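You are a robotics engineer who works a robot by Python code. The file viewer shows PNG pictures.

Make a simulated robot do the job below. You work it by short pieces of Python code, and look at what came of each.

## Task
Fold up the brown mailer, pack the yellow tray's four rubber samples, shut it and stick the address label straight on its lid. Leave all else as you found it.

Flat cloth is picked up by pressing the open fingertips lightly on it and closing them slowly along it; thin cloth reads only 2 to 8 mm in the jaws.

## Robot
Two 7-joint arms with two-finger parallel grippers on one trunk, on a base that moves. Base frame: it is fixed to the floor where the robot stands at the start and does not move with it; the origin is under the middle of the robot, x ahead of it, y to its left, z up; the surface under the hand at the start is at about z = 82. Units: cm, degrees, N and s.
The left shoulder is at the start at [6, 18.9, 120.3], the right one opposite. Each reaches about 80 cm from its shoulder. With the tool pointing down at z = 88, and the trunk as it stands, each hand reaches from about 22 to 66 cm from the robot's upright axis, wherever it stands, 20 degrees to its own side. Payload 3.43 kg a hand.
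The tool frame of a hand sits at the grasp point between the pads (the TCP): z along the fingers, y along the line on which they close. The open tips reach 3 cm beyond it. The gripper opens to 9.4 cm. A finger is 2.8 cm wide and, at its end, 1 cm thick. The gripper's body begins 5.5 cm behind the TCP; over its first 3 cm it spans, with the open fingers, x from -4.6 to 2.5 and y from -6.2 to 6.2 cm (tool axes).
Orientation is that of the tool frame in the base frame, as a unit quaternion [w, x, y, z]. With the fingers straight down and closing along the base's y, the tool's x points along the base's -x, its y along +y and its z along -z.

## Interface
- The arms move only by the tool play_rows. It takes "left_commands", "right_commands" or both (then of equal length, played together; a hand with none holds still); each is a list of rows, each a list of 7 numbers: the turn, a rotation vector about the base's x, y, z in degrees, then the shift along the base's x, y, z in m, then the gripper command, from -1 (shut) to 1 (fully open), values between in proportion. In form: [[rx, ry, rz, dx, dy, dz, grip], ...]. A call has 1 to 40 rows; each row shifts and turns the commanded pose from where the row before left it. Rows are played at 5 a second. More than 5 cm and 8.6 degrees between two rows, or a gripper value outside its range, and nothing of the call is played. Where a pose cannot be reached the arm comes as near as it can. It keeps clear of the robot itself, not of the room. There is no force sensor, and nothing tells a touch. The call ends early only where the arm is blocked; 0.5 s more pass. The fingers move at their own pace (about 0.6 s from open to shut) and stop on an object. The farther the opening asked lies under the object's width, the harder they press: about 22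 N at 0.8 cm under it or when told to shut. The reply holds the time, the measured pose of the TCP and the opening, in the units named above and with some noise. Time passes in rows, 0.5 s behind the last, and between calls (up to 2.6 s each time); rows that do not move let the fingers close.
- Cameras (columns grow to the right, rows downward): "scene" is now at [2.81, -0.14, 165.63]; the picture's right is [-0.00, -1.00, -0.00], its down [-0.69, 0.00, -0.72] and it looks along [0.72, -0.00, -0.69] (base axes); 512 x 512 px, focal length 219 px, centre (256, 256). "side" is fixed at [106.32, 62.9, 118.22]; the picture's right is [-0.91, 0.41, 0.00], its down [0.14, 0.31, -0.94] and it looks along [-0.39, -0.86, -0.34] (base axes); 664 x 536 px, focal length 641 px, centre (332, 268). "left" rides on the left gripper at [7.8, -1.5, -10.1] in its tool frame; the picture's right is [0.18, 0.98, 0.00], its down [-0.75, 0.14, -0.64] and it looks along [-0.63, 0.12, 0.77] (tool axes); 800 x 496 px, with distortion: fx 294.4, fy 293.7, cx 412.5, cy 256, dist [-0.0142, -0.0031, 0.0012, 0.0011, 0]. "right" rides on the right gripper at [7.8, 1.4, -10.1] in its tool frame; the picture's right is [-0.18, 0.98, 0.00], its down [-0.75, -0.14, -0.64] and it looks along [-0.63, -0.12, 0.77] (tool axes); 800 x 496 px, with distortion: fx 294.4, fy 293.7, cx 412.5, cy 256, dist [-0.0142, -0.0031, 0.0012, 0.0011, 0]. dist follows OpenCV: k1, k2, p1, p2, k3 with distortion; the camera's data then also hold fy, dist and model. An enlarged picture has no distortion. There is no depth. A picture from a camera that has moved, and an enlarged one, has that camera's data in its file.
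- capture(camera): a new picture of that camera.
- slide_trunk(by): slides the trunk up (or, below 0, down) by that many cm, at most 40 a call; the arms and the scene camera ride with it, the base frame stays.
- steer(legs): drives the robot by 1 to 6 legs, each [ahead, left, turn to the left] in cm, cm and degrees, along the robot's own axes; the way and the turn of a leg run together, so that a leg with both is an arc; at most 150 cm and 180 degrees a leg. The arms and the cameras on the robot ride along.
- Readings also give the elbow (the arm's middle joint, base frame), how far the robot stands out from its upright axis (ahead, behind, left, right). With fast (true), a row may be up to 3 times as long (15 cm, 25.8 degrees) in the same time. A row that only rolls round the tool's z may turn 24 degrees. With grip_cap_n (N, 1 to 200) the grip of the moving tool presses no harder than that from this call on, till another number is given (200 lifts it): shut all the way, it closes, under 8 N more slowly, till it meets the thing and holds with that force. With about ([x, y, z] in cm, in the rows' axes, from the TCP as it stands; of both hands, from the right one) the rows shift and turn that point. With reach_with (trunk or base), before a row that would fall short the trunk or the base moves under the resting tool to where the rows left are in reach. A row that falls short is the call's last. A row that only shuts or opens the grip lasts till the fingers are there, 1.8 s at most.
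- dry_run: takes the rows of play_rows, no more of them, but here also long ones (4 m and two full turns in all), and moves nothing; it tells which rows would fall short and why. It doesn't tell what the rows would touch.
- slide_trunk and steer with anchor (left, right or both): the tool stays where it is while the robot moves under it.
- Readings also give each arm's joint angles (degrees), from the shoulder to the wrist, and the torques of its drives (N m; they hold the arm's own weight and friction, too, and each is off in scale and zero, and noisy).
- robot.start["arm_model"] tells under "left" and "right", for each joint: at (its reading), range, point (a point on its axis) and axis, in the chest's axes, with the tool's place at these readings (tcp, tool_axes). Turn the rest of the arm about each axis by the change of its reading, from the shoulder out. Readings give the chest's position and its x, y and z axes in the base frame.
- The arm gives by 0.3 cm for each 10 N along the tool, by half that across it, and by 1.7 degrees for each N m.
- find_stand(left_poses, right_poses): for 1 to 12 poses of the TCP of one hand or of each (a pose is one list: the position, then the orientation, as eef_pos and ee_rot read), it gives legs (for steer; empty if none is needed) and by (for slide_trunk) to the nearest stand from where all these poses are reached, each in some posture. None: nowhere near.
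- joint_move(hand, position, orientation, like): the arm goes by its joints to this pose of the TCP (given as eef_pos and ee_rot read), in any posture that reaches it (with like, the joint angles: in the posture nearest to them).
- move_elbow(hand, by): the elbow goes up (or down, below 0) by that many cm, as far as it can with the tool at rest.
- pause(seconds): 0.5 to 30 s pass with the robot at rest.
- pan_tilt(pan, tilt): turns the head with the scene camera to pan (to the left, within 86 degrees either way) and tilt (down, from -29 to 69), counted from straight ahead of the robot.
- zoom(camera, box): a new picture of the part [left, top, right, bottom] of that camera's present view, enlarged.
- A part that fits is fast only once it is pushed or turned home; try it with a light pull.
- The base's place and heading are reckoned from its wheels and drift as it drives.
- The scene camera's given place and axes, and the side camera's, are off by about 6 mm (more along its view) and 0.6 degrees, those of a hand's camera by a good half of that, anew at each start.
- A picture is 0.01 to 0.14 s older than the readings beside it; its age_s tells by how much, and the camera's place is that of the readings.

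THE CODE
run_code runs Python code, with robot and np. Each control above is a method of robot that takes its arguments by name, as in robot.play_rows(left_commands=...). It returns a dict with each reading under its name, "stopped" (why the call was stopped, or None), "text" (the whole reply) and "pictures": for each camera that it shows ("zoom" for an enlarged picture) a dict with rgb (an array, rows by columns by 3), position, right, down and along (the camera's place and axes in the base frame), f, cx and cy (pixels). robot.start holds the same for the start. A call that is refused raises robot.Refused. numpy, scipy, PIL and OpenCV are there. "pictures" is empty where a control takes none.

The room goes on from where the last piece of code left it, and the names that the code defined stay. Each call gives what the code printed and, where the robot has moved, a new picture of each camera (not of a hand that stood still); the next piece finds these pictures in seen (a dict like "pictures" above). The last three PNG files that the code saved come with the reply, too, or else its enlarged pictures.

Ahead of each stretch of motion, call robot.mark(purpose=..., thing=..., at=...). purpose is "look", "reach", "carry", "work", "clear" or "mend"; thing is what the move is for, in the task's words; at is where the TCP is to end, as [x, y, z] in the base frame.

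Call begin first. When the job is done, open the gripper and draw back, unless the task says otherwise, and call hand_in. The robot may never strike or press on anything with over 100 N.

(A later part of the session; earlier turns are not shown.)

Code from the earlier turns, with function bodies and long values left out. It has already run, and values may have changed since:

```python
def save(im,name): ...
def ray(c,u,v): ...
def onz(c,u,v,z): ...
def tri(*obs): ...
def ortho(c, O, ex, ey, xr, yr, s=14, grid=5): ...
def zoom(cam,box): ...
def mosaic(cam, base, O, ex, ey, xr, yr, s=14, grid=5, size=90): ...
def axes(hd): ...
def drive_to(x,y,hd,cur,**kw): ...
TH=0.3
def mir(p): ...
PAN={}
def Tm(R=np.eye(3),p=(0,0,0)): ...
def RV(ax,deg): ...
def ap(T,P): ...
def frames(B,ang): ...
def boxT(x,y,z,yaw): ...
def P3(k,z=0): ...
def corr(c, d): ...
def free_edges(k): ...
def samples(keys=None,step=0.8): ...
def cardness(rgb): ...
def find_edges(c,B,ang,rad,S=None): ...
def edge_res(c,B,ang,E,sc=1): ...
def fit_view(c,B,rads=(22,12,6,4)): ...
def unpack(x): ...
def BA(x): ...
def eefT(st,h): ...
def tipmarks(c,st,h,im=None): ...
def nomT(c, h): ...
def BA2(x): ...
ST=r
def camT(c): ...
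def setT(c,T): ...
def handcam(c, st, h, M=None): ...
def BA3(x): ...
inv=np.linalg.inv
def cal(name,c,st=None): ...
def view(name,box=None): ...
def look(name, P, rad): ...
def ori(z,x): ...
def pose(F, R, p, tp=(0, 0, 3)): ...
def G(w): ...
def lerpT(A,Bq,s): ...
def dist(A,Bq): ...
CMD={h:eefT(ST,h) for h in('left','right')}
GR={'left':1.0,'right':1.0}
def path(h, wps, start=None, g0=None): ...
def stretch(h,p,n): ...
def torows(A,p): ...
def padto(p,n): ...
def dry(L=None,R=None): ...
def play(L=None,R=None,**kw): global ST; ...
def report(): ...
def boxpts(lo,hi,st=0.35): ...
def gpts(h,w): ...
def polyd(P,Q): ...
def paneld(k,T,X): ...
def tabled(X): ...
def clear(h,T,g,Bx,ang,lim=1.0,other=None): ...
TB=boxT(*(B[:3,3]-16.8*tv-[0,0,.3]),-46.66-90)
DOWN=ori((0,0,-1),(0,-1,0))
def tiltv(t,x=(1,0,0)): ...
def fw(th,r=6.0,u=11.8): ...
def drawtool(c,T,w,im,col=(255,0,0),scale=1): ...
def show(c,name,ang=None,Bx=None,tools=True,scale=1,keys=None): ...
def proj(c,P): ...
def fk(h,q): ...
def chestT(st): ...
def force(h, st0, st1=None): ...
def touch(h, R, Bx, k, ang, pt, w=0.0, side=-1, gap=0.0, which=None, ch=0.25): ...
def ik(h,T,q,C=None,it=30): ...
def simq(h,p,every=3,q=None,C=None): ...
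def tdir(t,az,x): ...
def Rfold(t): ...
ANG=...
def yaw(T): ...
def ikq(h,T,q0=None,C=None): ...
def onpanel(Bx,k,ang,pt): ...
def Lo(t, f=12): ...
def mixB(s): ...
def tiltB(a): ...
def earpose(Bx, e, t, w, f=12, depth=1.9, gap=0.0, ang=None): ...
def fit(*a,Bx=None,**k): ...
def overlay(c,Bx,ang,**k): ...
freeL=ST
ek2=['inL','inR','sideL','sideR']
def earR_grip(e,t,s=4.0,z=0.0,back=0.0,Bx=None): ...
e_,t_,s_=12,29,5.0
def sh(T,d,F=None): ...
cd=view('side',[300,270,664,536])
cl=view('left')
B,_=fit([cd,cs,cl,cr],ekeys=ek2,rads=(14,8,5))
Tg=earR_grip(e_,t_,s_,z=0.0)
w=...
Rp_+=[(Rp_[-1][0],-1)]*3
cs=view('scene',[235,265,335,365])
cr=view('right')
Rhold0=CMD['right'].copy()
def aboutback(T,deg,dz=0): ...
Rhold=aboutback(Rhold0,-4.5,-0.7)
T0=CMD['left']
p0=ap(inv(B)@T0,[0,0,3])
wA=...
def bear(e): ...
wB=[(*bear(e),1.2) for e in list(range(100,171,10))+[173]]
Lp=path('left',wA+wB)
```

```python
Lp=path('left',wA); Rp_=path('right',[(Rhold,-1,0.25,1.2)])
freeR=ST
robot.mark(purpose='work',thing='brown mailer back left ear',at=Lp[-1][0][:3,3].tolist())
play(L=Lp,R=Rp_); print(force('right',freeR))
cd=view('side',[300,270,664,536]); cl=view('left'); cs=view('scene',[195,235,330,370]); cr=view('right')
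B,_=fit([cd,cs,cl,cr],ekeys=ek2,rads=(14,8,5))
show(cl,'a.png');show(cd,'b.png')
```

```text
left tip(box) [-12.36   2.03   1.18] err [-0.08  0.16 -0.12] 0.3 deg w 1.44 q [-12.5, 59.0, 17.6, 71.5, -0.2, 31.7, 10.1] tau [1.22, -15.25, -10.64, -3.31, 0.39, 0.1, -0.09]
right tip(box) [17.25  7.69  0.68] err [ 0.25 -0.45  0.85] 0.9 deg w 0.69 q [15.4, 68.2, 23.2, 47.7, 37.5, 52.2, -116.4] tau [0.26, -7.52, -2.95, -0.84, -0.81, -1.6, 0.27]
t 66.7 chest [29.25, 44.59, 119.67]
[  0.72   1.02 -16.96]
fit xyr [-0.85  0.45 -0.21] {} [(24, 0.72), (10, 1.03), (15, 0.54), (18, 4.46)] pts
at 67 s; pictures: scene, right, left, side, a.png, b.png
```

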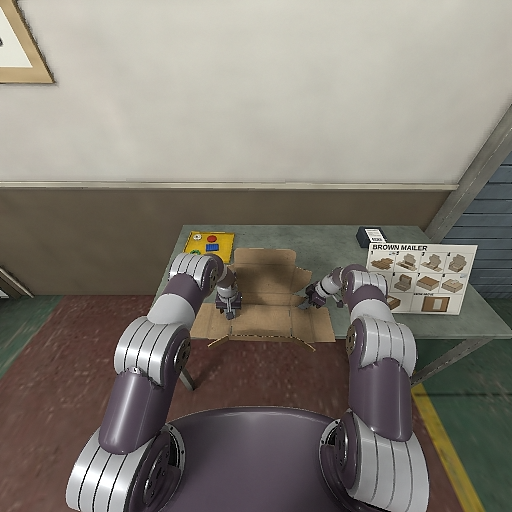

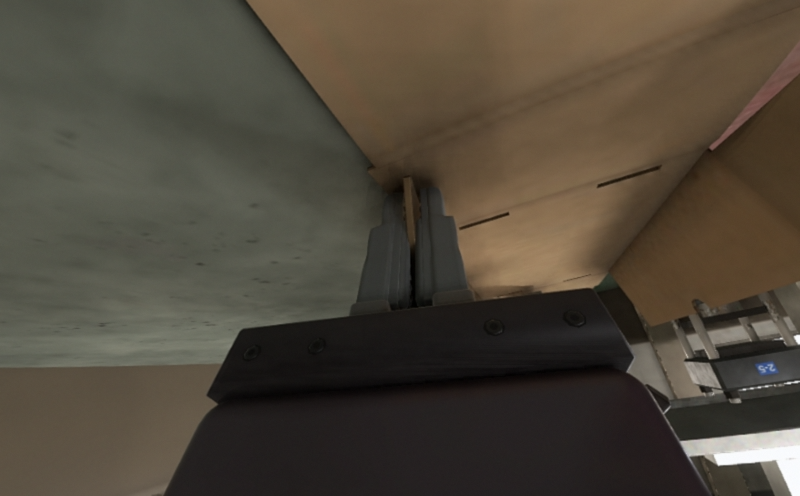

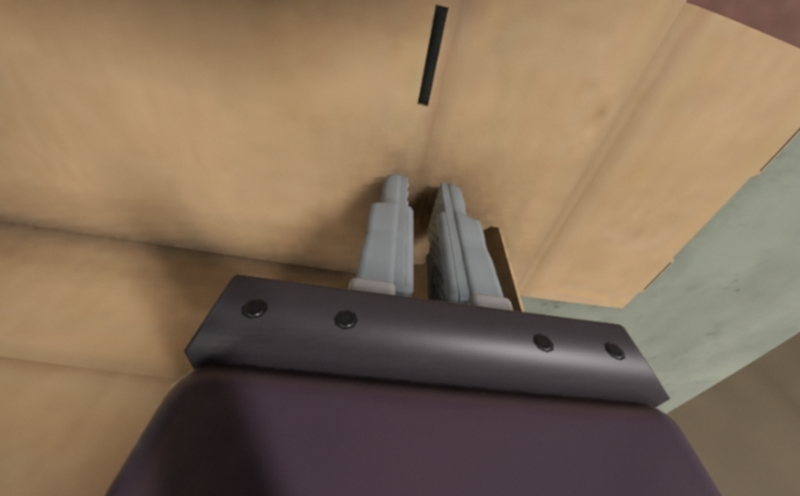

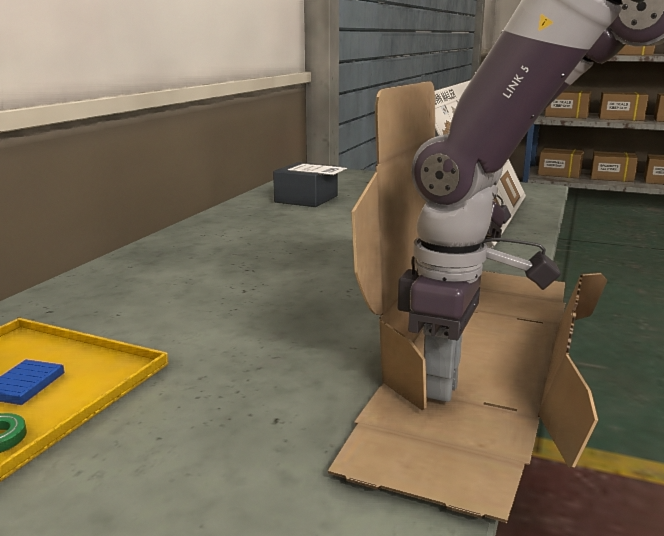

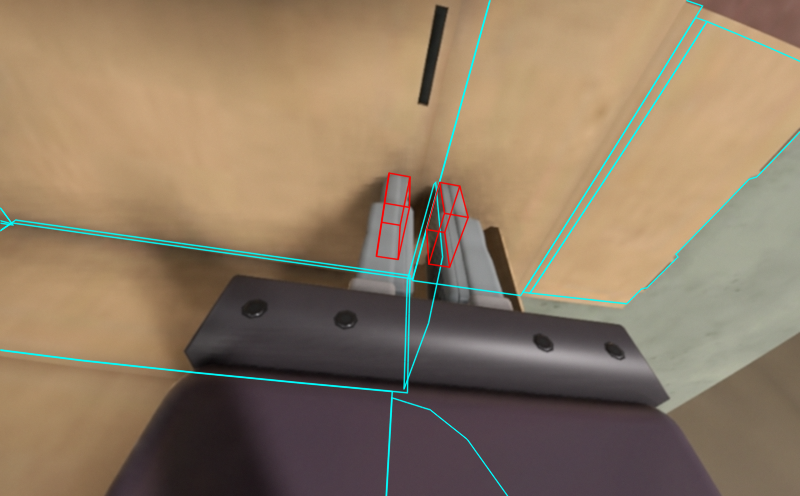

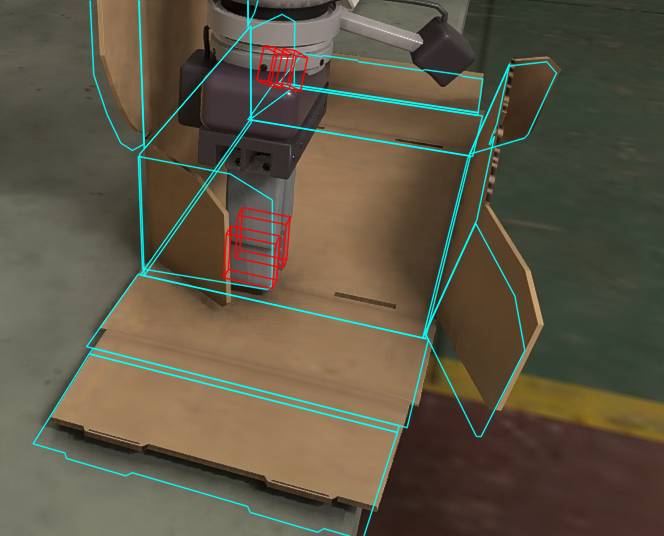

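```python
B=B@inv(Tm(RV((0,0,1),-0.21),(-0.85,0.45,0)))
Bprev=B.copy()
ANG.update(ebL=50,back=85)
pts=[(cd,'inL',(-28.44,7.56,0),(52,417)),(cd,'inL',(-28.44,-7.56,0),(377,506)),(cd,'sideL',(-20.28,8.22,0),(101,328)),(cd,'sideL',(-20.28,-8.22,0),(419,402)),
     (cl,'base',(-11.6,-6.0,0),(436,6)),(cl,'base',(-12.05,-6.0,0),(447,8)),(cl,'base',(-11.6,-2.65,0),(418,103)),(cl,'base',(-12.05,-2.65,0),(428,105)),
     (cl,'inL',(-28.44,7.56,0),(626,306)),(cl,'sideL',(-20.28,-8.22,0),(689,1)),
     (cr,'base',(11.82,-6.0,0),(661,166)),(cr,'base',(11.82,-2.65,0),(598,185)),(cr,'base',(11.82,2.65,0),(509,213)),(cr,'base',(11.82,6.0,0),(460,227)),
     (cd,'ebL',(-19.85,8.7,0),(229,297)),(cd,'ebL',(-19.85,14,0),(228,213)),(cd,'front',(-12.13,-15.8,0),(487,205)),(cd,'efL',(-19.85,-14,0),(538,325)),(cd,'efL',(-19.85,-8.7,0),(496,406))]
Bt,at=fit([cs],['sideL','ebL','back','front','efL'],pts,dof='xyzabr',ekeys=['inL','inR','tuck','dustR'],rads=(10,5))
show(cl,'a.png',at,Bt);show(cd,'b.png',at,Bt);show(cs,'c.png',at,Bt,scale=1.5)
```

```text
fit xyzabr [0.35 0.36 0.33 0.04 1.22 0.27] {'sideL': -0.5, 'ebL': 50.6, 'back': 85.6, 'front': 75.1, 'efL': -28.0} [(38, 0.54)] pts [ -2.7   0.1   0.3   1.4  -1.8  -2.5  -1.2  -0.2  -0.6  -3.    0.7  -2.1  -0.9   0.   -0.6   0.2  -4.1   1.5   3.6 -13.9   0.4  -0.8  -1.1   0.   -2.4  -0.1
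  -3.7   1.5   0.4   6.   -0.4  -0.2   0.   -5.6   0.3  -0.4  -3.2   4.8]
at 67 s; pictures: a.png, b.png, c.png
```

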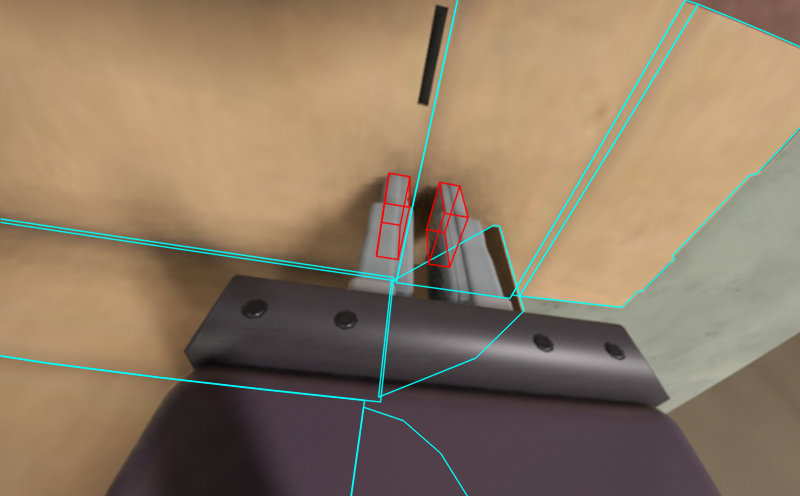

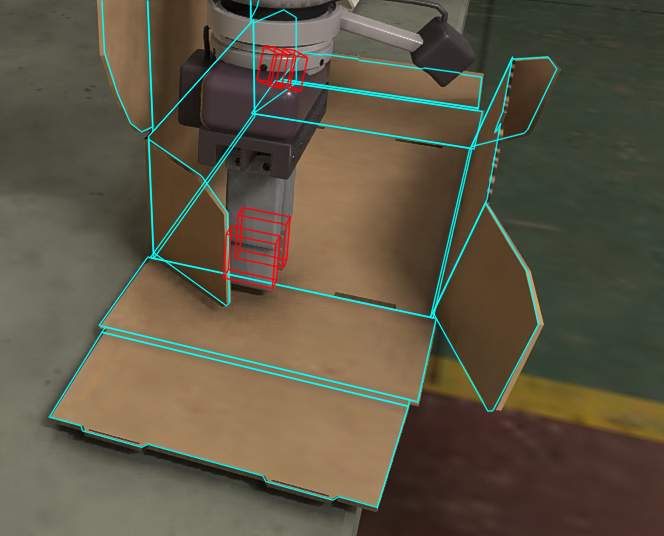

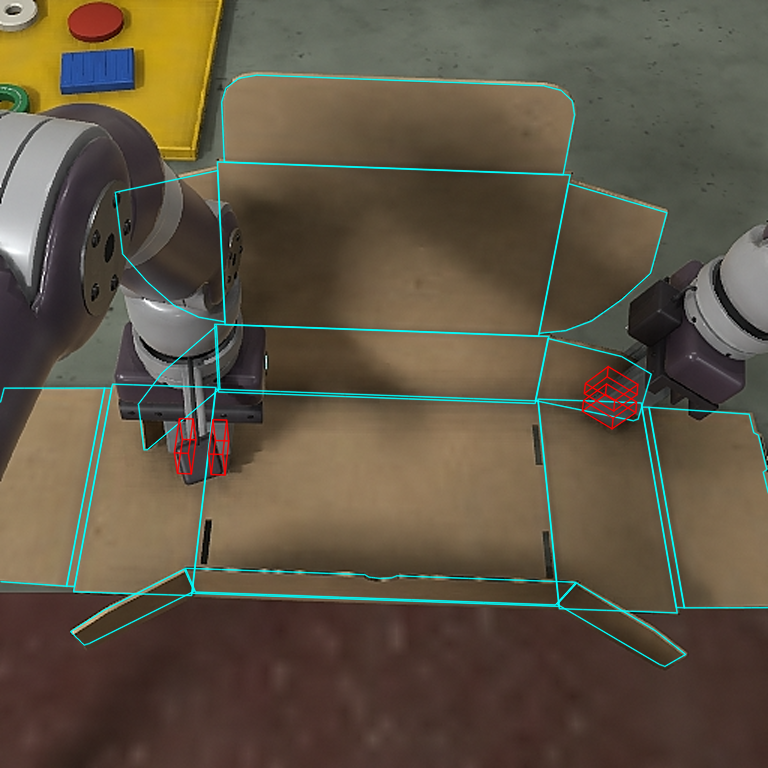

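```python
def level(Bt,z=82.28):
    return boxT(Bt[0,3],Bt[1,3],z,yaw(Bt))
B=level(Bt); ANG.update({k:at[k] for k in('ebL','back','front','efL')}); ANG['efR']=-28
def rotabout(T,ax,deg,p):
    R=RV(ax,deg); p=np.array(p,float); return B@Tm(R,p-R@p)@inv(B)@T
Rhold=rotabout(CMD['right'],(0,1,0),-2.2,(18.4,7.2,0))
def bear(e):
    w=np.interp(e,[90,135],[6.5,8.6]); f=np.interp(e,[92,140],[0,22])
    return touch('left',tdir(f,14,(0,-1,0)),B,'ebL',{**ANG,'ebL':e},(-12.28-6.1,8.16+np.interp(e,[90,140],[1.6,2.4])),w=w,which=1),G(w)
wA=[(pose(B,DOWN,(-12.8,-1.0,1.7)),G(3.5),1.4),(pose(B,DOWN,(-15.4,-0.9,1.7)),G(6.5),1.4),(pose(B,DOWN,(-15.4,1.9,1.7)),G(6.5),1.4),(pose(B,DOWN,(-9.3,1.7,1.7)),G(6.5),1.3)]
es=list(range(100,171,10))+[173]
wB=[(*bear(e),1.2 if e<165 else 0.6) for e in es]
for T,g,_ in wA[:3]: print(clear('left',T,g,B,ANG,lim=1.2))
for e,(T,g,_) in list(zip(es,wB))[::2]: print(e,ap(inv(B)@T,[0,0,3]),clear('left',T,g,B,{**ANG,'ebL':e},lim=1.0,other=(Rhold,-1)))
Lp=path('left',wA+wB); dry(L=Lp); Rp_=path('right',[(Rhold,-1,0.25,0.7)])
robot.mark(purpose='work',thing='brown mailer back left ear',at=Lp[-1][0][:3,3].tolist())
play(L=Lp,R=Rp_); print(force('right',freeR))
ANG['ebL']=172
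cd=view('side',[300,270,664,536]); cl=view('left'); cs=view('scene',[195,235,330,370]); cr=view('right')
show(cl,'a.png');show(cd,'b.png');show(cs,'c.png',scale=1.5)
```

```text
[]
[]
[]
100 [-8.15  1.25  1.82] ['f+/ebL 0.20']
120 [-5.6   1.77  2.08] ['f+/ebL 0.09']
140 [-3.5   3.13  2.35] ['f+/ebL -0.01']
160 [-2.23  4.87  2.22] ['f+/ebL -0.07']
173 [-1.66  6.19  2.13] ['f+/back 0.68', 'f+/ebL -0.08', 'f-/back 0.75']
left 21 rows: every row is in reach
left tip(box) [-1.59  6.1   1.91] err [-0.1   0.02 -0.21] 0.3 deg w 8.61 q [-24.5, 54.4, 27.2, 68.4, -19.8, 8.9, 42.2] tau [0.19, -15.95, -10.44, -4.15, 0.23, -0.51, -0.04]
right tip(box) [17.    7.21  0.64] err [ 0.18 -0.48  0.87] 1.0 deg w 0.68 q [14.6, 67.2, 23.5, 48.6, 35.8, 50.6, -114.7] tau [0.14, -7.46, -4.15, -2.14, -0.81, -1.58, 0.23]
t 71.3 chest [29.21, 44.58, 119.67]
[  0.7    2.25 -16.52]
at 71 s; pictures: scene, left, side, a.png, b.png, c.png
```

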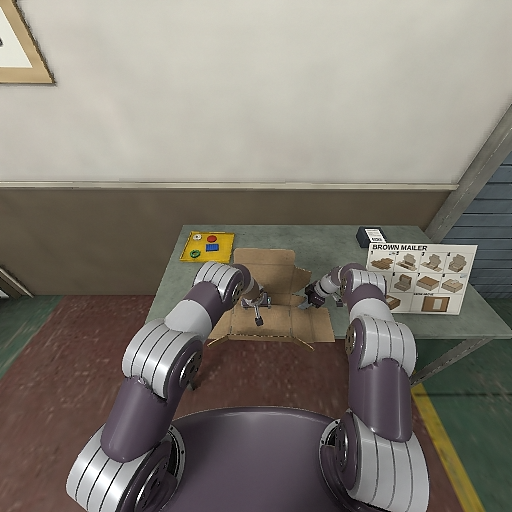

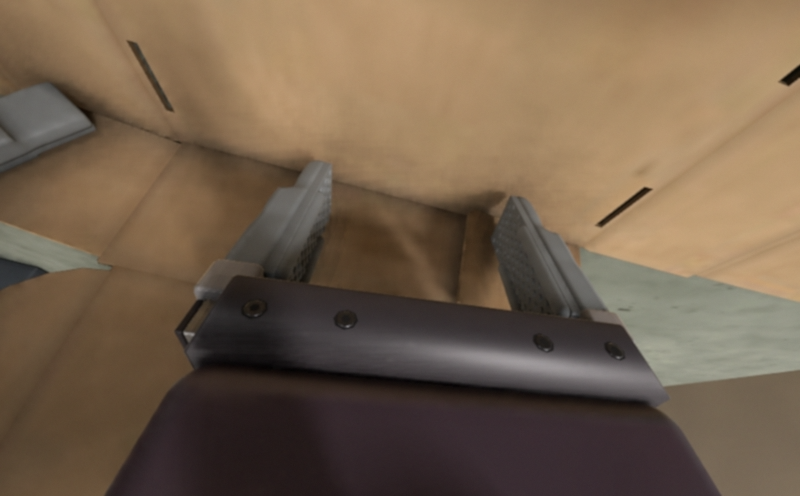

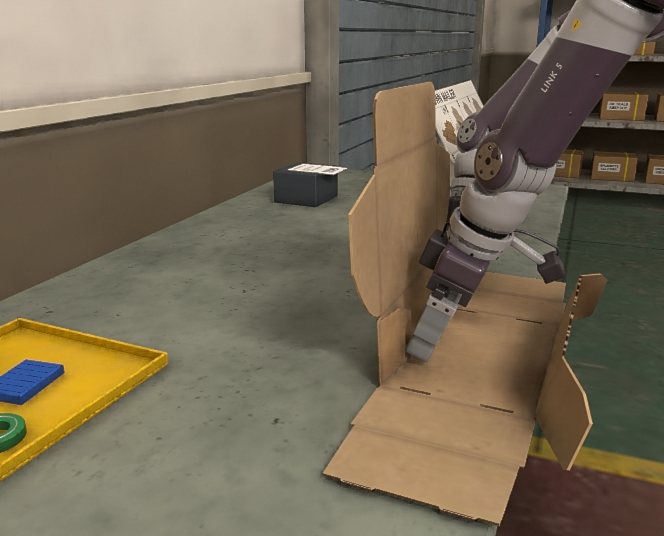

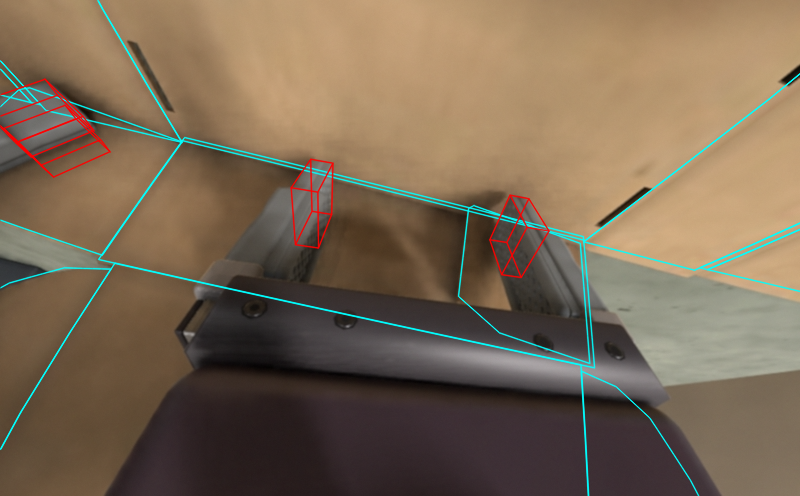

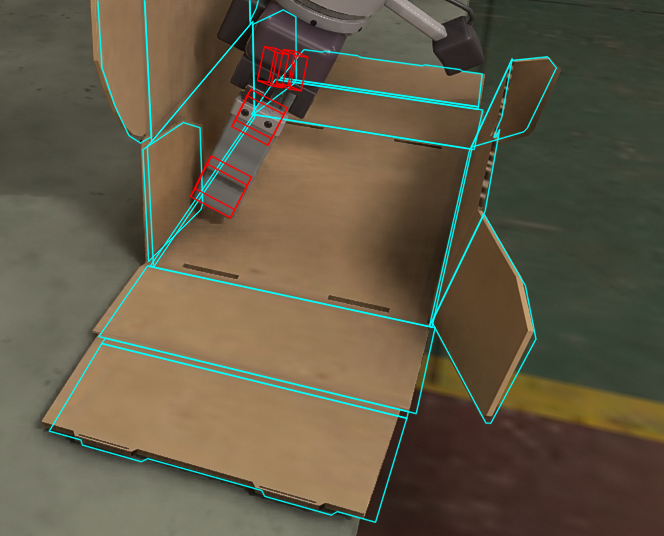

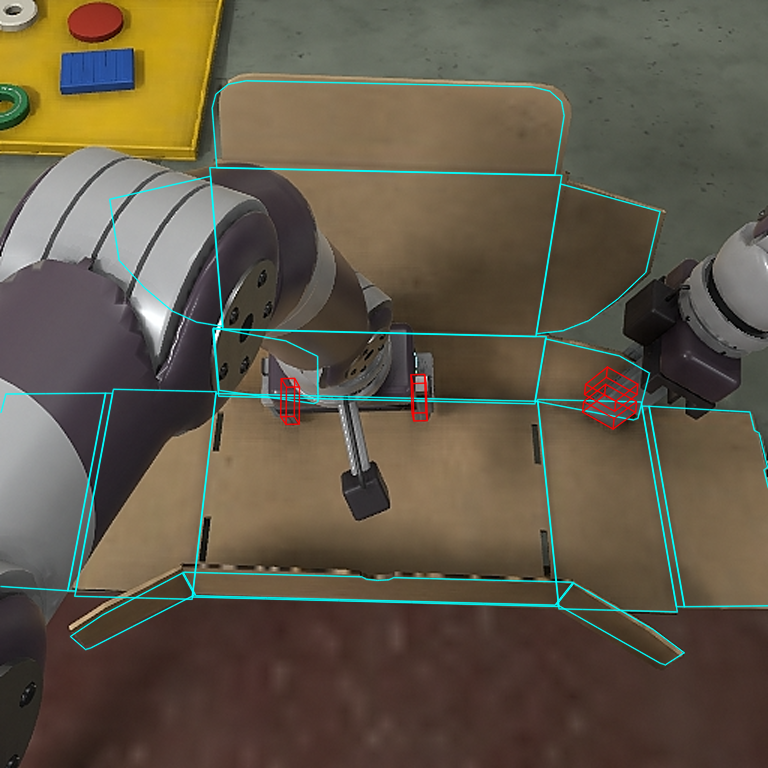

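```python
B,_=fit([cd,cs,cl],ekeys=['inL','inR','sideL'],rads=(14,8,5))
_g0=gpts
def gpts(h,w):
    D=_g0(h,w); r=np.vstack([boxpts((a,w/2-0.2,-4.5),(a+0.35,w/2,0.8),0.3) for a in(-1.4,1.05)])
    D['f+']=np.vstack([D['f+'],r]); D['f-']=np.vstack([D['f-'],r*[1,-1,1]]); return D
def settle(h,T,w,Bx,ang,k,part,side=-1,gap=0.0,d=None):
    # slide the tool along the panel's normal until that finger just touches it
    F=frames(Bx,ang)[k]; Q=ap(inv(F)@T,gpts(h,w)[part]); m=polyd(PAN[k],Q[:,:2])<0.05
    dep=(-TH-Q[m,2]).min() if side<0 else Q[m,2].min()
    return Tm(np.eye(3),F[:3,2]*side*(gap-dep))@T
def fear(h,e,fa,w,tilt,s=6.0,hh=2.6,gap=0.0):
    sg=-1 if h=='left' else 1; k='efL' if h=='left' else 'efR'; wh=-sg
    a={**ANG,k:e,'front':fa}; R=tiltv(tilt,(sg,0,0))
    T=touch(h,R,B,k,a,(sg*(12.28+s),-8.16-hh),w=w,which=wh)
    return settle(h,T,w,B,a,k,'f+' if wh>0 else 'f-',gap=gap),a
def fear_path(h,e0):
    sg=-1 if h=='left' else 1; out=[]; fa0=ANG['front']
    for e in list(np.arange(e0,165,14))+[168,174]:
        fa=np.interp(e,[115,160],[fa0,83]); tilt=np.interp(e,[0,70,115,160],[16,12,90-fa0,7]); w=np.interp(e,[15,75],[0.8,9.3])
        s=np.interp(e,[90,150],[6.0,6.9])
        for _ in range(4):
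            T,a=fear(h,e,fa,w,tilt,s=s)
            if e>95:
                Q=ap(inv(frames(B,a)['front'])@T,gpts(h,w)['f-' if sg<0 else 'f+']); m=polyd(PAN['front'],Q[:,:2])<0
                w=min(9.3,w-((-TH-Q[m,2]).min()-np.interp(e,[100,130],[1.0,0])))
        out.append((T,G(w),a))
    return out
FP=fear_path('left',-28)
for T,g,a in FP: print(round(a['efL']),ap(inv(B)@T,[0,0,3]),round((g+1)*4.7,2),clear('left',T,g,B,{**a,'ebL':85},lim=0.8))
def bear2(e,hh,s,w,f): return touch('left',tdir(f,14,(0,-1,0)),B,'ebL',{**ANG,'ebL':e},(-12.28-s,8.16+hh),w=w,which=1),G(w)
wE=[(*bear2(174,2.4,6.1,8.6,22),0.3),(*bear2(174,2.4,6.1,8.6,22),0.5),(*bear2(150,3.2,6.1,8.6,20),2),(*bear2(125,4.6,6.0,8,12),2),(*bear2(100,6.2,5.6,6.5,6),2),(*bear2(86,7.0,5.2,5,4),2)]
T1=FP[0][0]
wE+=[(pose(B,tdir(5,0,(-0.25,-1,0)),(-13,0,9.6)),G(3),2.5),(sh(T1,(-0.4,-2.6,7.5)),G(0.8),2.5),(sh(T1,(-0.3,-1.0,1.0)),G(0.8),2.2)]
Lp=path('left',wE+[(T,g,1.6 if a['efL']<150 else 0.6) for T,g,a in FP])
simq('left',Lp); dry(L=Lp)
for i,a in enumerate(Lp[8:24]): print(i+8,clear('left',*a,B,{**ANG,'ebL':85},lim=0.8))
```

```text
fit xyr [ 0.09  0.21 -0.91] {} [(37, 0.19), (7, 0.39), (18, 3.7)] pts 
-28 [-15.99 -13.38   0.87] 0.8 ['f+/efL -0.00']
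-14 [-16.78 -12.14   1.2 ] 0.8 ['f+/efL -0.00']
0 [-18.28 -10.68   1.59] 0.8 ['f+/efL -0.00']
14 [-19.43  -9.37   1.96] 0.8 ['f+/efL -0.00']
28 [-19.2   -8.91   2.1 ] 2.64 ['f+/efL -0.00']
42 [-18.57  -8.58   2.24] 4.62 ['f+/efL 0.01']
56 [-17.58  -8.39   2.37] 6.61 ['f+/efL 0.00']
70 [-16.27  -8.42   2.47] 8.59 ['f+/efL 0.00']
84 [-14.67  -8.05   2.5 ] 9.3 ['f+/efL 0.00']
98 [-13.09  -6.64   2.77] 7.33 ['f+/efL -0.00']
112 [-11.52  -6.35   2.78] 6.93 ['f+/efL -0.00', 'f-/front 0.60']
126 [-9.98 -6.22  2.71] 6.03 ['f+/efL -0.00', 'f-/front 0.13', 'f-/efL 0.74']
140 [-8.56 -6.45  2.56] 5.04 ['f+/efL -0.00', 'f-/front -0.00']
154 [-7.41 -6.97  2.4 ] 3.77 ['f+/efL -0.00', 'f-/front -0.00']
168 [-6.67 -7.7   2.28] 2.19 ['f+/efL 0.00', 'f-/front -0.00']
174 [-6.22 -8.05  2.23] 1.48 ['f+/front 0.78', 'f+/efL -0.00', 'f-/front -0.00', 'f-/efL 0.49']
0 [-24.  56.  26.  68. -18.   9.  40.] 
3 [-24.  54.  26.  71. -17.   9.  38.] 
6 [-20.  51.  19.  79.  -1.  22.  18.] 
9 [-14.  52.  15.  75.  -0.  34.   9.] 
12 [-13.  39.  21.  92.  -5.  23.  -9.] 
15 [-14.  29.  29. 103. -22.  10. -15.] 
18 [-14.   6.  59.  98. -52.   5.  -8.] 
21 [-13. -14.  86.  92. -67.   3. -13.] 
24 [ -13.   -2.   94.   73. -113.    3.   33.] 
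27 [  -7.    9.   82.   74. -115.    1.   29.] 
30 [ -10.   27.   52.   90. -112.    2.   30.] 
33 [ -17.   32.   45.   90. -108.    4.   32.] 
36 [-23.  62. -10. 118. -79.   3.   8.] 
39 [-25.  64. -12. 118. -32.   5. -37.] 
40 [-26.  64. -12. 118. -33.   5. -34.] 
left 41 rows: every row is in reach
8 ['f+/ebL -0.14']
9 ['f+/ebL 0.41']
10 []
11 []
12 []
13 []
14 []
15 []
16 []
17 []
18 []
19 []
20 []
21 []
22 []
23 []
at 71 s; pictures: scene, side
```

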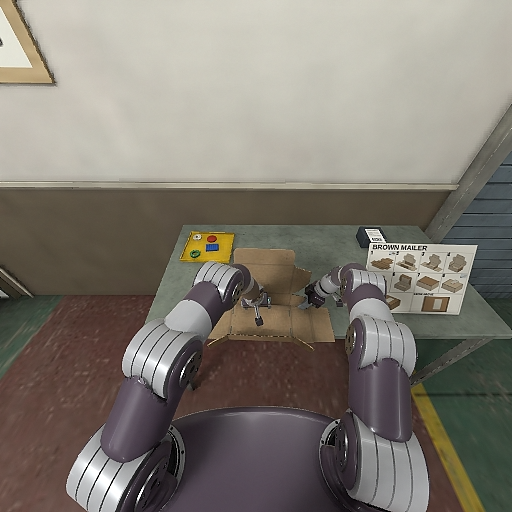

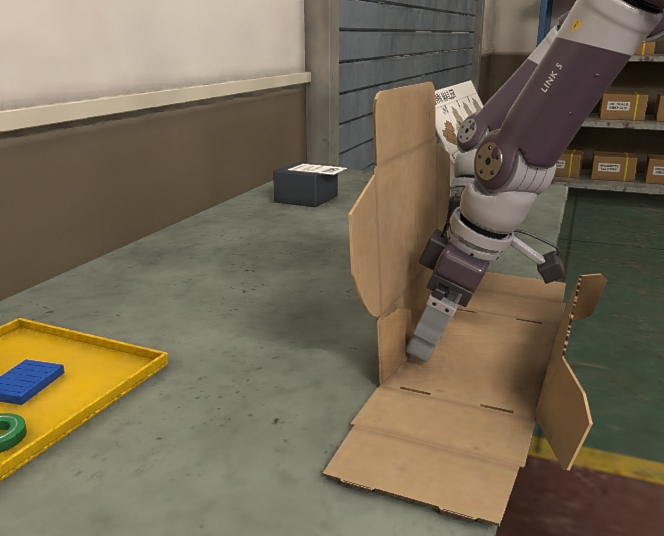

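```python
def fear_path(h,e0,fa1=86,tilt=2):
    sg=-1 if h=='left' else 1; out=[]; fa0=ANG['front']
    for e in list(np.arange(e0,165,14))+[168,174]:
        fa=np.interp(e,[115,160],[fa0,max(fa0,fa1)]); w=np.interp(e,[15,75],[0.8,9.3])
        s=np.interp(e,[90,150],[6.0,6.9])
        for _ in range(4):
            T,a=fear(h,e,fa,w,tilt,s=s,hh=2.9)
            if e>95:
                Q=ap(inv(frames(B,a)['front'])@T,gpts(h,w)['f-' if sg<0 else 'f+']); m=polyd(PAN['front'],Q[:,:2])<0.8
                w=min(9.3,w-((-TH-Q[m,2]).min()-np.interp(e,[100,130],[1.2,0])))
        out.append((T,G(w),a))
    return out
FP=fear_path('left',-28)
for T,g,a in FP: print(round(a['efL']),ap(inv(B)@T,[0,0,3]),round((g+1)*4.7,2),clear('left',T,g,B,{**a,'ebL':85},lim=0.8))
T1=FP[0][0]
wE=wE[:6]+[(pose(B,tdir(2,0,(-0.25,-1,0)),(-13,0,9.6)),G(3),2.5),(sh(T1,(-0.4,-1.8,7.8)),G(0.8),2.5),(sh(T1,(-0.3,-0.9,0.3)),G(0.8),2.2)]
L1=path('left',wE); L2=path('left',[(T,g,1.5 if a['efL']<150 else 0.5) for T,g,a in FP],start=L1[-1][0],g0=L1[-1][1])
simq('left',L1+L2); dry(L=L1+L2)
for i,a in enumerate(L1[9:]): print(clear('left',*a,B,{**ANG,'ebL':85},lim=0.8),end='')
```

```text
-28 [-15.55 -14.35   1.22] 0.8 ['f+/efL -0.00']
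-14 [-16.55 -13.2    1.52] 0.8 ['f+/efL 0.00']
0 [-18.28 -11.88   1.88] 0.8 ['f+/efL -0.00']
14 [-19.65 -10.4    2.27] 0.8 ['f+/efL 0.00']
28 [-19.54  -9.71   2.66] 2.64 ['f+/efL 0.00']
42 [-18.95  -9.19   3.03] 4.62 ['f+/efL 0.00']
56 [-17.88  -8.8    3.36] 6.61 ['f+/efL 0.00']
70 [-16.46  -8.71   3.59] 8.59 ['f+/efL 0.00']
84 [-14.73  -8.31   3.74] 9.3 ['f+/efL -0.00']
98 [-13.02  -7.46   3.82] 8.47 ['f+/efL -0.00']
112 [-11.46  -7.21   3.81] 8.1 ['f+/efL 0.00']
126 [-9.9  -6.86  3.49] 6.93 ['f+/efL 0.00', 'f-/front 0.32']
140 [-8.47 -6.84  3.08] 5.56 ['f+/efL 0.00', 'f-/front 0.07']
154 [-7.37 -7.12  2.74] 4.01 ['f+/efL 0.00', 'f-/front 0.05']
168 [-6.65 -7.74  2.58] 2.32 ['f+/efL 0.00', 'f-/front 0.03']
174 [-6.21 -8.09  2.54] 1.61 ['f+/front 0.79', 'f+/efL 0.00', 'f-/front 0.02', 'f-/efL 0.53']
0 [-24.  56.  26.  68. -18.   9.  40.] 
3 [-24.  54.  26.  71. -17.   9.  38.] 
6 [-20.  51.  19.  79.  -1.  22.  18.] 
9 [-14.  53.  14.  74.   0.  35.   9.] 
12 [-13.  41.  19.  88.  -1.  30. -13.] 
15 [-13.  34.  24.  99.  -1.  22. -36.] 
18 [-12.  27.  28. 109.  -1.  14. -59.] 
21 [-12.  24.  32. 116.  -3.   6. -78.] 
24 [-12.  31.  44. 102. -11.   2. -70.] 
27 [ -8.  38.  33. 102.  -3.   4. -83.] 
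30 [ -6.  39.  29.  99.  -1.  11. -86.] 
33 [-12.  40.  28.  97.  -1.  13. -79.] 
36 [-18.  43.  26.  93.  -2.  17. -73.] 
39 [-22.  45.  26.  90.  -2.  17. -69.] 
42 [-24.  45.  26.  91.  -2.  17. -67.] 
43 [-25.  45.  26.  91.  -3.  16. -66.] 
left 44 rows: every row is in reach
['f+/ebL 0.33'][][][][][][][][][][][][][][]['f+/efL 0.71']
at 71 s; pictures: scene, side
```

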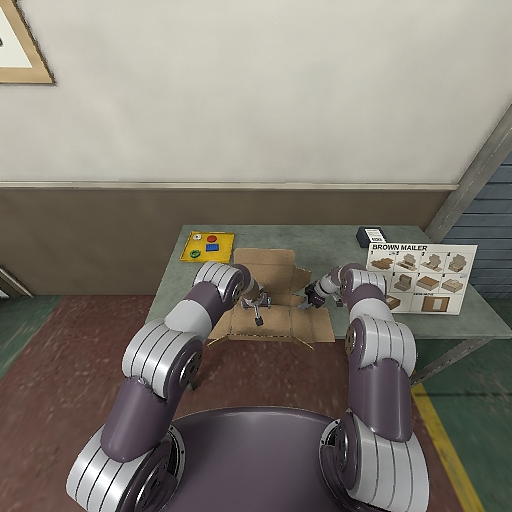

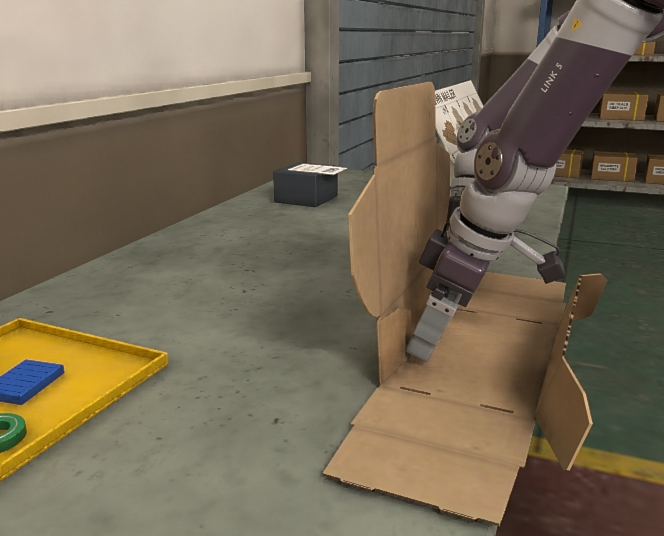

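```python
robot.mark(purpose='work',thing='brown mailer back left ear',at=L1[3][0][:3,3].tolist())
play(L=L1[:4]+[L1[3]]*2) if False else None
L1a=path('left',wE[:2]); L1b=path('left',wE[2:],start=L1a[-1][0],g0=L1a[-1][1])
play(L=L1a)
robot.mark(purpose='reach',thing='brown mailer front left ear',at=L1b[-1][0][:3,3].tolist())
play(L=L1b)
ANG['ebL']=85
cd=view('side',[300,270,664,536]); cl=view('left'); cs=view('scene',[195,235,330,370])
B,_=fit([cd,cs],ekeys=['inL','inR','sideL'],rads=(14,8,5))
show(cl,'a.png');show(cd,'b.png');show(cs,'c.png',scale=1.5)
```

```text
left tip(box) [-1.64  6.07  1.96] err [-0.13  0.18 -0.17] 0.2 deg w 8.62 q [-24.4, 55.5, 25.6, 68.6, -17.9, 9.0, 39.3] tau [0.94, -15.7, -11.3, -4.38, 0.21, -0.56, -0.08]
right tip(box) [16.81  7.29  0.64] err [ 0.19 -0.49  0.87] 0.8 deg w 0.65 q [14.6, 67.2, 23.6, 48.6, 35.8, 50.4, -114.5] tau [0.27, -8.33, -3.97, -1.41, -0.86, -1.49, 0.07]
t 72.2 chest [29.2, 44.6, 119.67]
left tip(box) [-15.75 -15.48   1.35] err [-0.24  0.1  -0.17] 0.2 deg w 0.91 q [-12.5, 28.8, 47.7, 99.5, -14.4, 2.2, -66.4] tau [0.86, -9.93, -7.86, -0.94, 0.24, 0.03, -0.08]
right tip(box) [16.8   7.29  0.64] err [ 0.19 -0.49  0.87] 0.9 deg w 0.65 q [14.6, 67.3, 23.5, 48.5, 35.7, 50.4, -114.5] tau [-0.99, -7.25, -3.79, -1.68, -0.65, -1.22, 0.16]
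t 77.1 chest [29.25, 44.7, 119.75]
fit xyr [-0.1   0.26 -0.79] {} [(37, 0.15), (16, 0.63)] pts
at 77 s; pictures: scene, left, side, a.png, b.png, c.png
```

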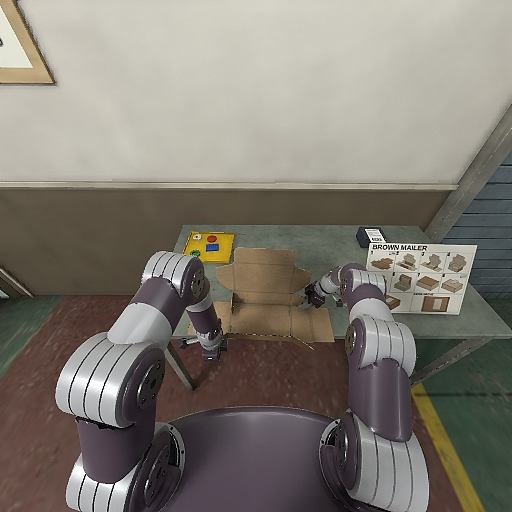

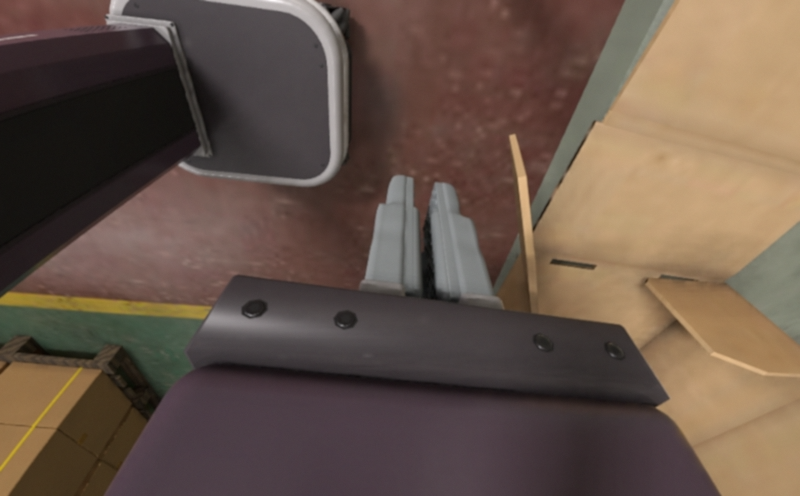

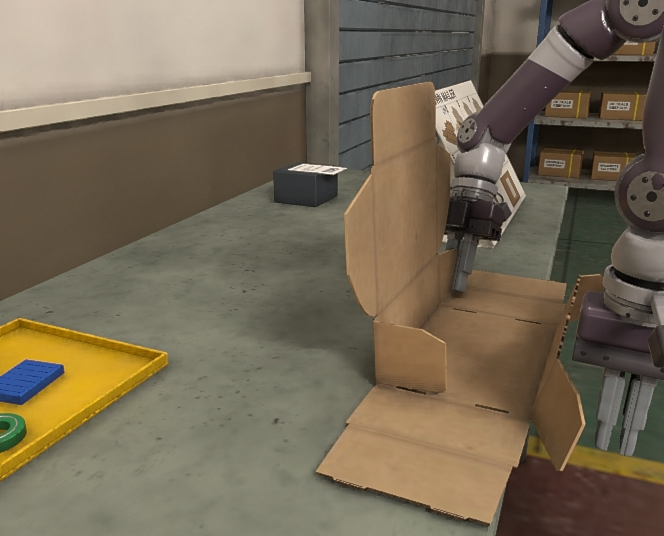

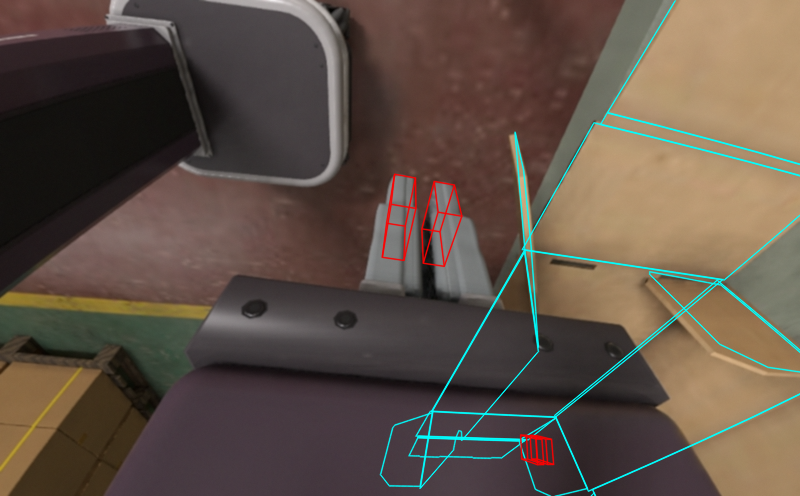

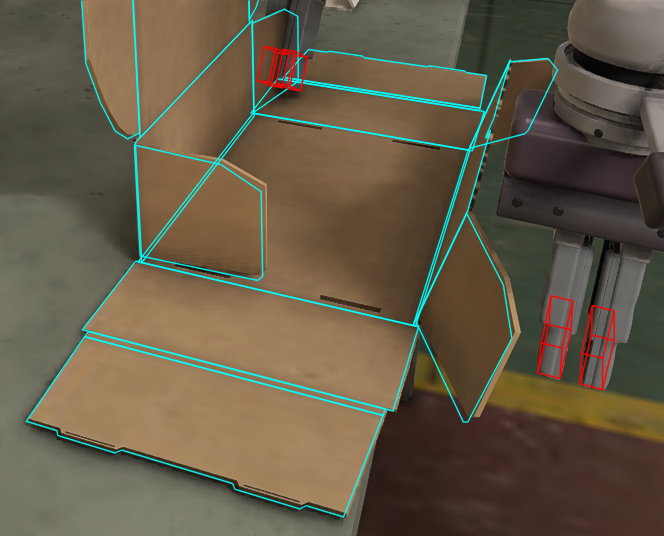

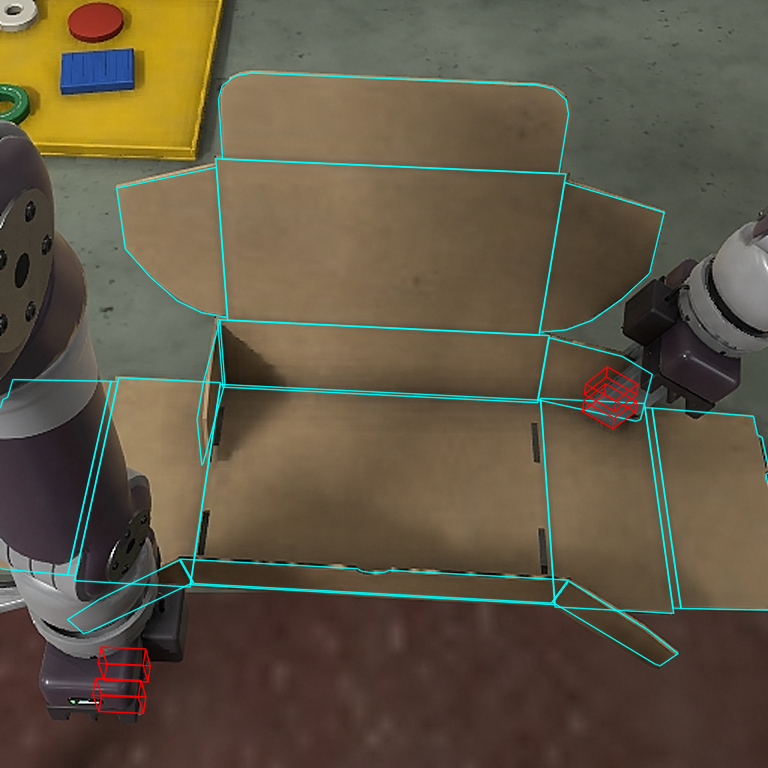

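```python
ANG['ebL']=88
FP=fear_path('left',-28,fa1=90,tilt=0)
L2=path('left',[(T,g,1.5 if a['efL']<150 else 0.45) for T,g,a in FP]); dry(L=L2)
robot.mark(purpose='work',thing='brown mailer front left ear',at=L2[-1][0][:3,3].tolist())
play(L=L2)
ANG.update(front=90,efL=174)
cd=view('side',[300,270,664,536]); cl=view('left'); cs=view('scene',[195,235,330,370])
B,_=fit([cd,cs],ekeys=['inL','inR','sideL'],rads=(14,8,5))
show(cl,'a.png');show(cd,'b.png')
print(ap(inv(TB)@B,[[-28.8,-7.65,0],[19,-11.6,0],[0,0,0]]),yaw(B)-yaw(TB))
```

```text
left 20 rows: every row is in reach
left tip(box) [-6.39 -8.01  2.32] err [-0.03  0.28 -0.18] 0.4 deg w 1.73 q [-23.5, 46.3, 25.2, 88.5, -0.1, 20.2, -70.1] tau [-1.72, -13.53, -10.03, -4.27, 0.69, -0.44, -0.17]
right tip(box) [16.82  7.35  0.64] err [ 0.23 -0.56  0.87] 0.9 deg w 0.68 q [14.6, 67.3, 23.5, 48.4, 35.6, 50.4, -114.6] tau [-1.44, -7.6, -3.09, -0.72, -0.39, -0.78, 0.28]
t 81.6 chest [29.17, 44.64, 119.65]
fit xyr [ 0.07 -0.12  0.8 ] {} [(23, 0.28), (10, 0.21)] pts 
[[-27.82   0.05   0.3 ]
 [ 19.76  -6.02   0.3 ]
 [  1.29   6.42   0.3 ]] -2.5397833859022967
at 82 s; pictures: scene, left, side, a.png, b.png
```

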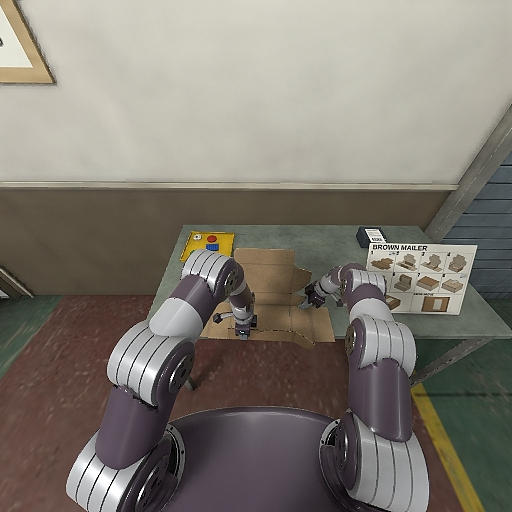

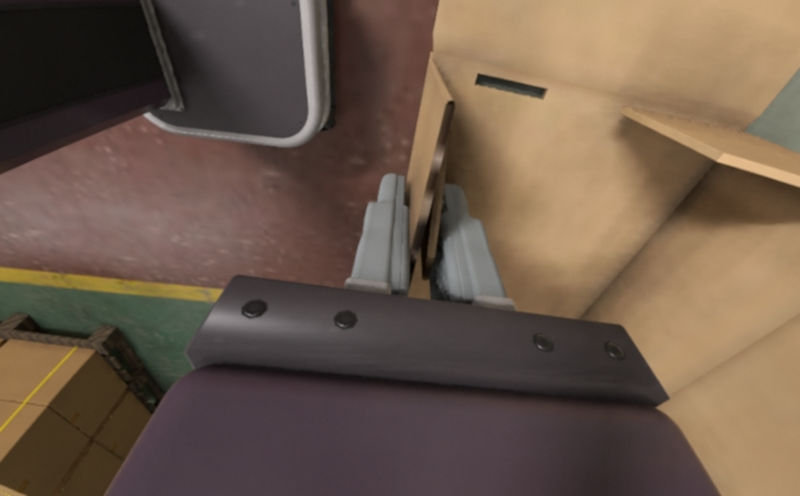

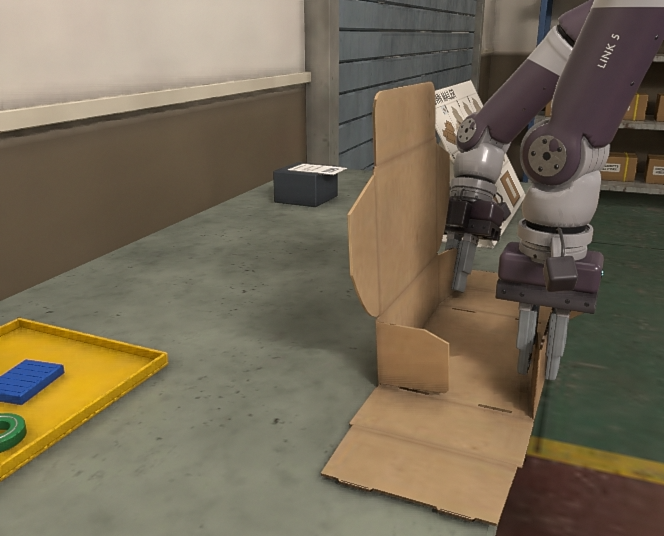

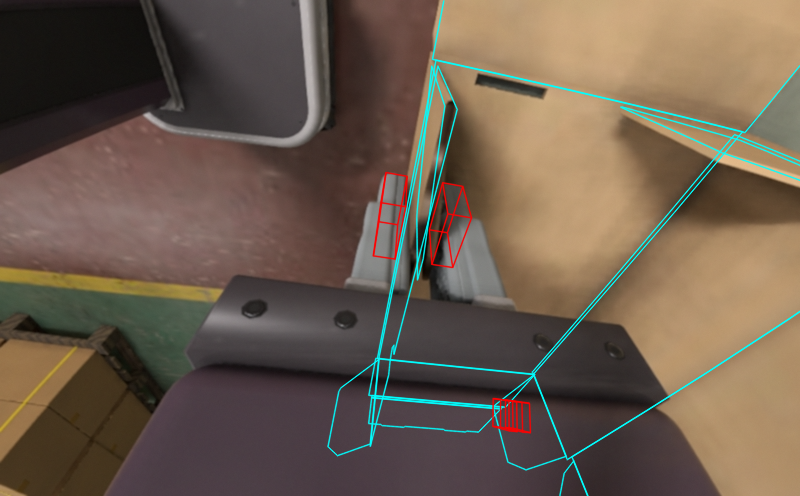

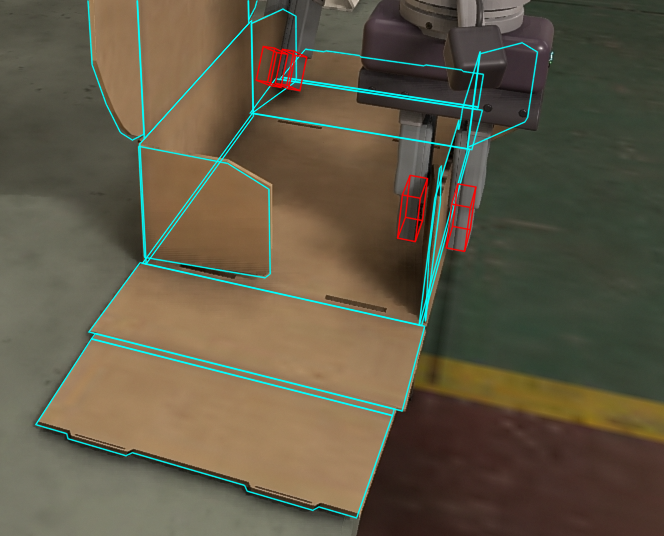

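```python
piv=(17.8,7.3,0)
L0,R0=CMD['left'].copy(),CMD['right'].copy()
Lp=[(rotabout(L0,(0,0,1),a,piv),GR['left']) for a in(0.8,2.0,3.4,4.6,5.1)]
Rp_=[(rotabout(R0,(0,0,1),a,piv),-1) for a in(0.8,2.0,3.4,4.4,4.6)]
B=rotabout(B,(0,0,1),4.8,piv)
out=[]
for e in(168,155,140,125,110,98):
    w=8.0; s=np.interp(e,[90,150],[6.0,6.9])
    for _ in range(4):
        T,a=fear('left',e,90,w,0,s=s,hh=2.9)
        Q=ap(inv(frames(B,a)['front'])@T,gpts('left',w)['f-']); m=polyd(PAN['front'],Q[:,:2])<1.5
        w=min(9.3,w-(-TH-Q[m,2]).min()+0.1)
    out.append((T,G(w),1.3)); print(e,ap(inv(B)@T,[0,0,3]),w)
out.append((sh(T,(-1.2,-0.3,6.5)),G(w+1),2.2))
L3=path('left',out,start=Lp[-1][0],g0=GR['left'])
dry(L=Lp+L3,R=Rp_)
robot.mark(purpose='carry',thing='brown mailer',at=Lp[-1][0][:3,3].tolist())
play(L=Lp,R=Rp_)
robot.mark(purpose='clear',thing='brown mailer front left ear',at=L3[-1][0][:3,3].tolist())
play(L=L3)
ANG.update(front=83,efL=88)
cd=view('side',[300,270,664,536]); cl=view('left'); cs=view('scene',[195,235,330,370])
B,_=fit([cd,cs],ekeys=['inL','inR','sideL'],rads=(20,10,5))
show(cl,'a.png');show(cd,'b.png');show(cs,'c.png',scale=1.5)
print(ap(inv(TB)@B,[[-28.8,-7.65,0],[19,-11.6,0],[0,0,0]]),yaw(B)-yaw(TB))
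```

```text
168 [-6.67 -7.46  2.5 ] 2.292723132284111
155 [-7.35 -6.72  2.5 ] 3.76384531534714
140 [-8.56 -6.04  2.5 ] 5.1405191290416
125 [-10.08  -5.59   2.5 ] 6.040846658372552
110 [-11.76  -5.39   2.5 ] 6.436600435611317
98 [-13.1   -5.44   2.5 ] 6.339236319306752
left 14 rows: every row is in reach
right 5 rows: every row is in reach
left tip(box) [-6.34 -7.82  2.38] err [-0.09  0.12 -0.12] 0.2 deg w 1.75 q [-26.6, 44.1, 26.9, 91.6, 0.0, 17.2, -62.1] tau [-1.38, -13.11, -10.38, -3.22, 0.44, -0.16, -0.17]
right tip(box) [16.76  7.45  0.63] err [ 0.49 -0.59  0.87] 0.8 deg w 0.69 q [14.4, 68.9, 22.0, 46.7, 33.4, 52.9, -116.6] tau [-2.15, -6.7, -2.54, -0.25, -0.24, -0.23, 0.37]
t 82.9 chest [29.29, 44.46, 119.64]
left tip(box) [-14.28  -5.74   9.01] err [-0.01  0.01  0.01] 0.5 deg w 7.34 q [-14.3, 32.7, 25.7, 99.1, 0.3, 22.3, -74.5] tau [0.73, -11.27, -9.34, -3.3, 0.25, 0.19, -0.04]
right tip(box) [16.75  7.26  0.71] err [ 0.36 -0.44  0.96] 0.7 deg w 0.67 q [14.3, 68.9, 22.1, 46.8, 33.4, 52.7, -116.2] tau [-1.73, -7.9, -2.75, -0.5, -0.44, -0.75, 0.16]
t 85.1 chest [29.19, 44.69, 119.69]
fit xyr [-0.1   0.3  -1.12] {} [(41, 0.34), (5, 0.52)] pts 
[[-26.86  -3.     0.3 ]
 [ 21.01  -6.     0.3 ]
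 [  1.78   5.22   0.3 ]] 1.1388970110284617
at 85 s; pictures: scene, right, left, side, a.png, b.png, c.png
```

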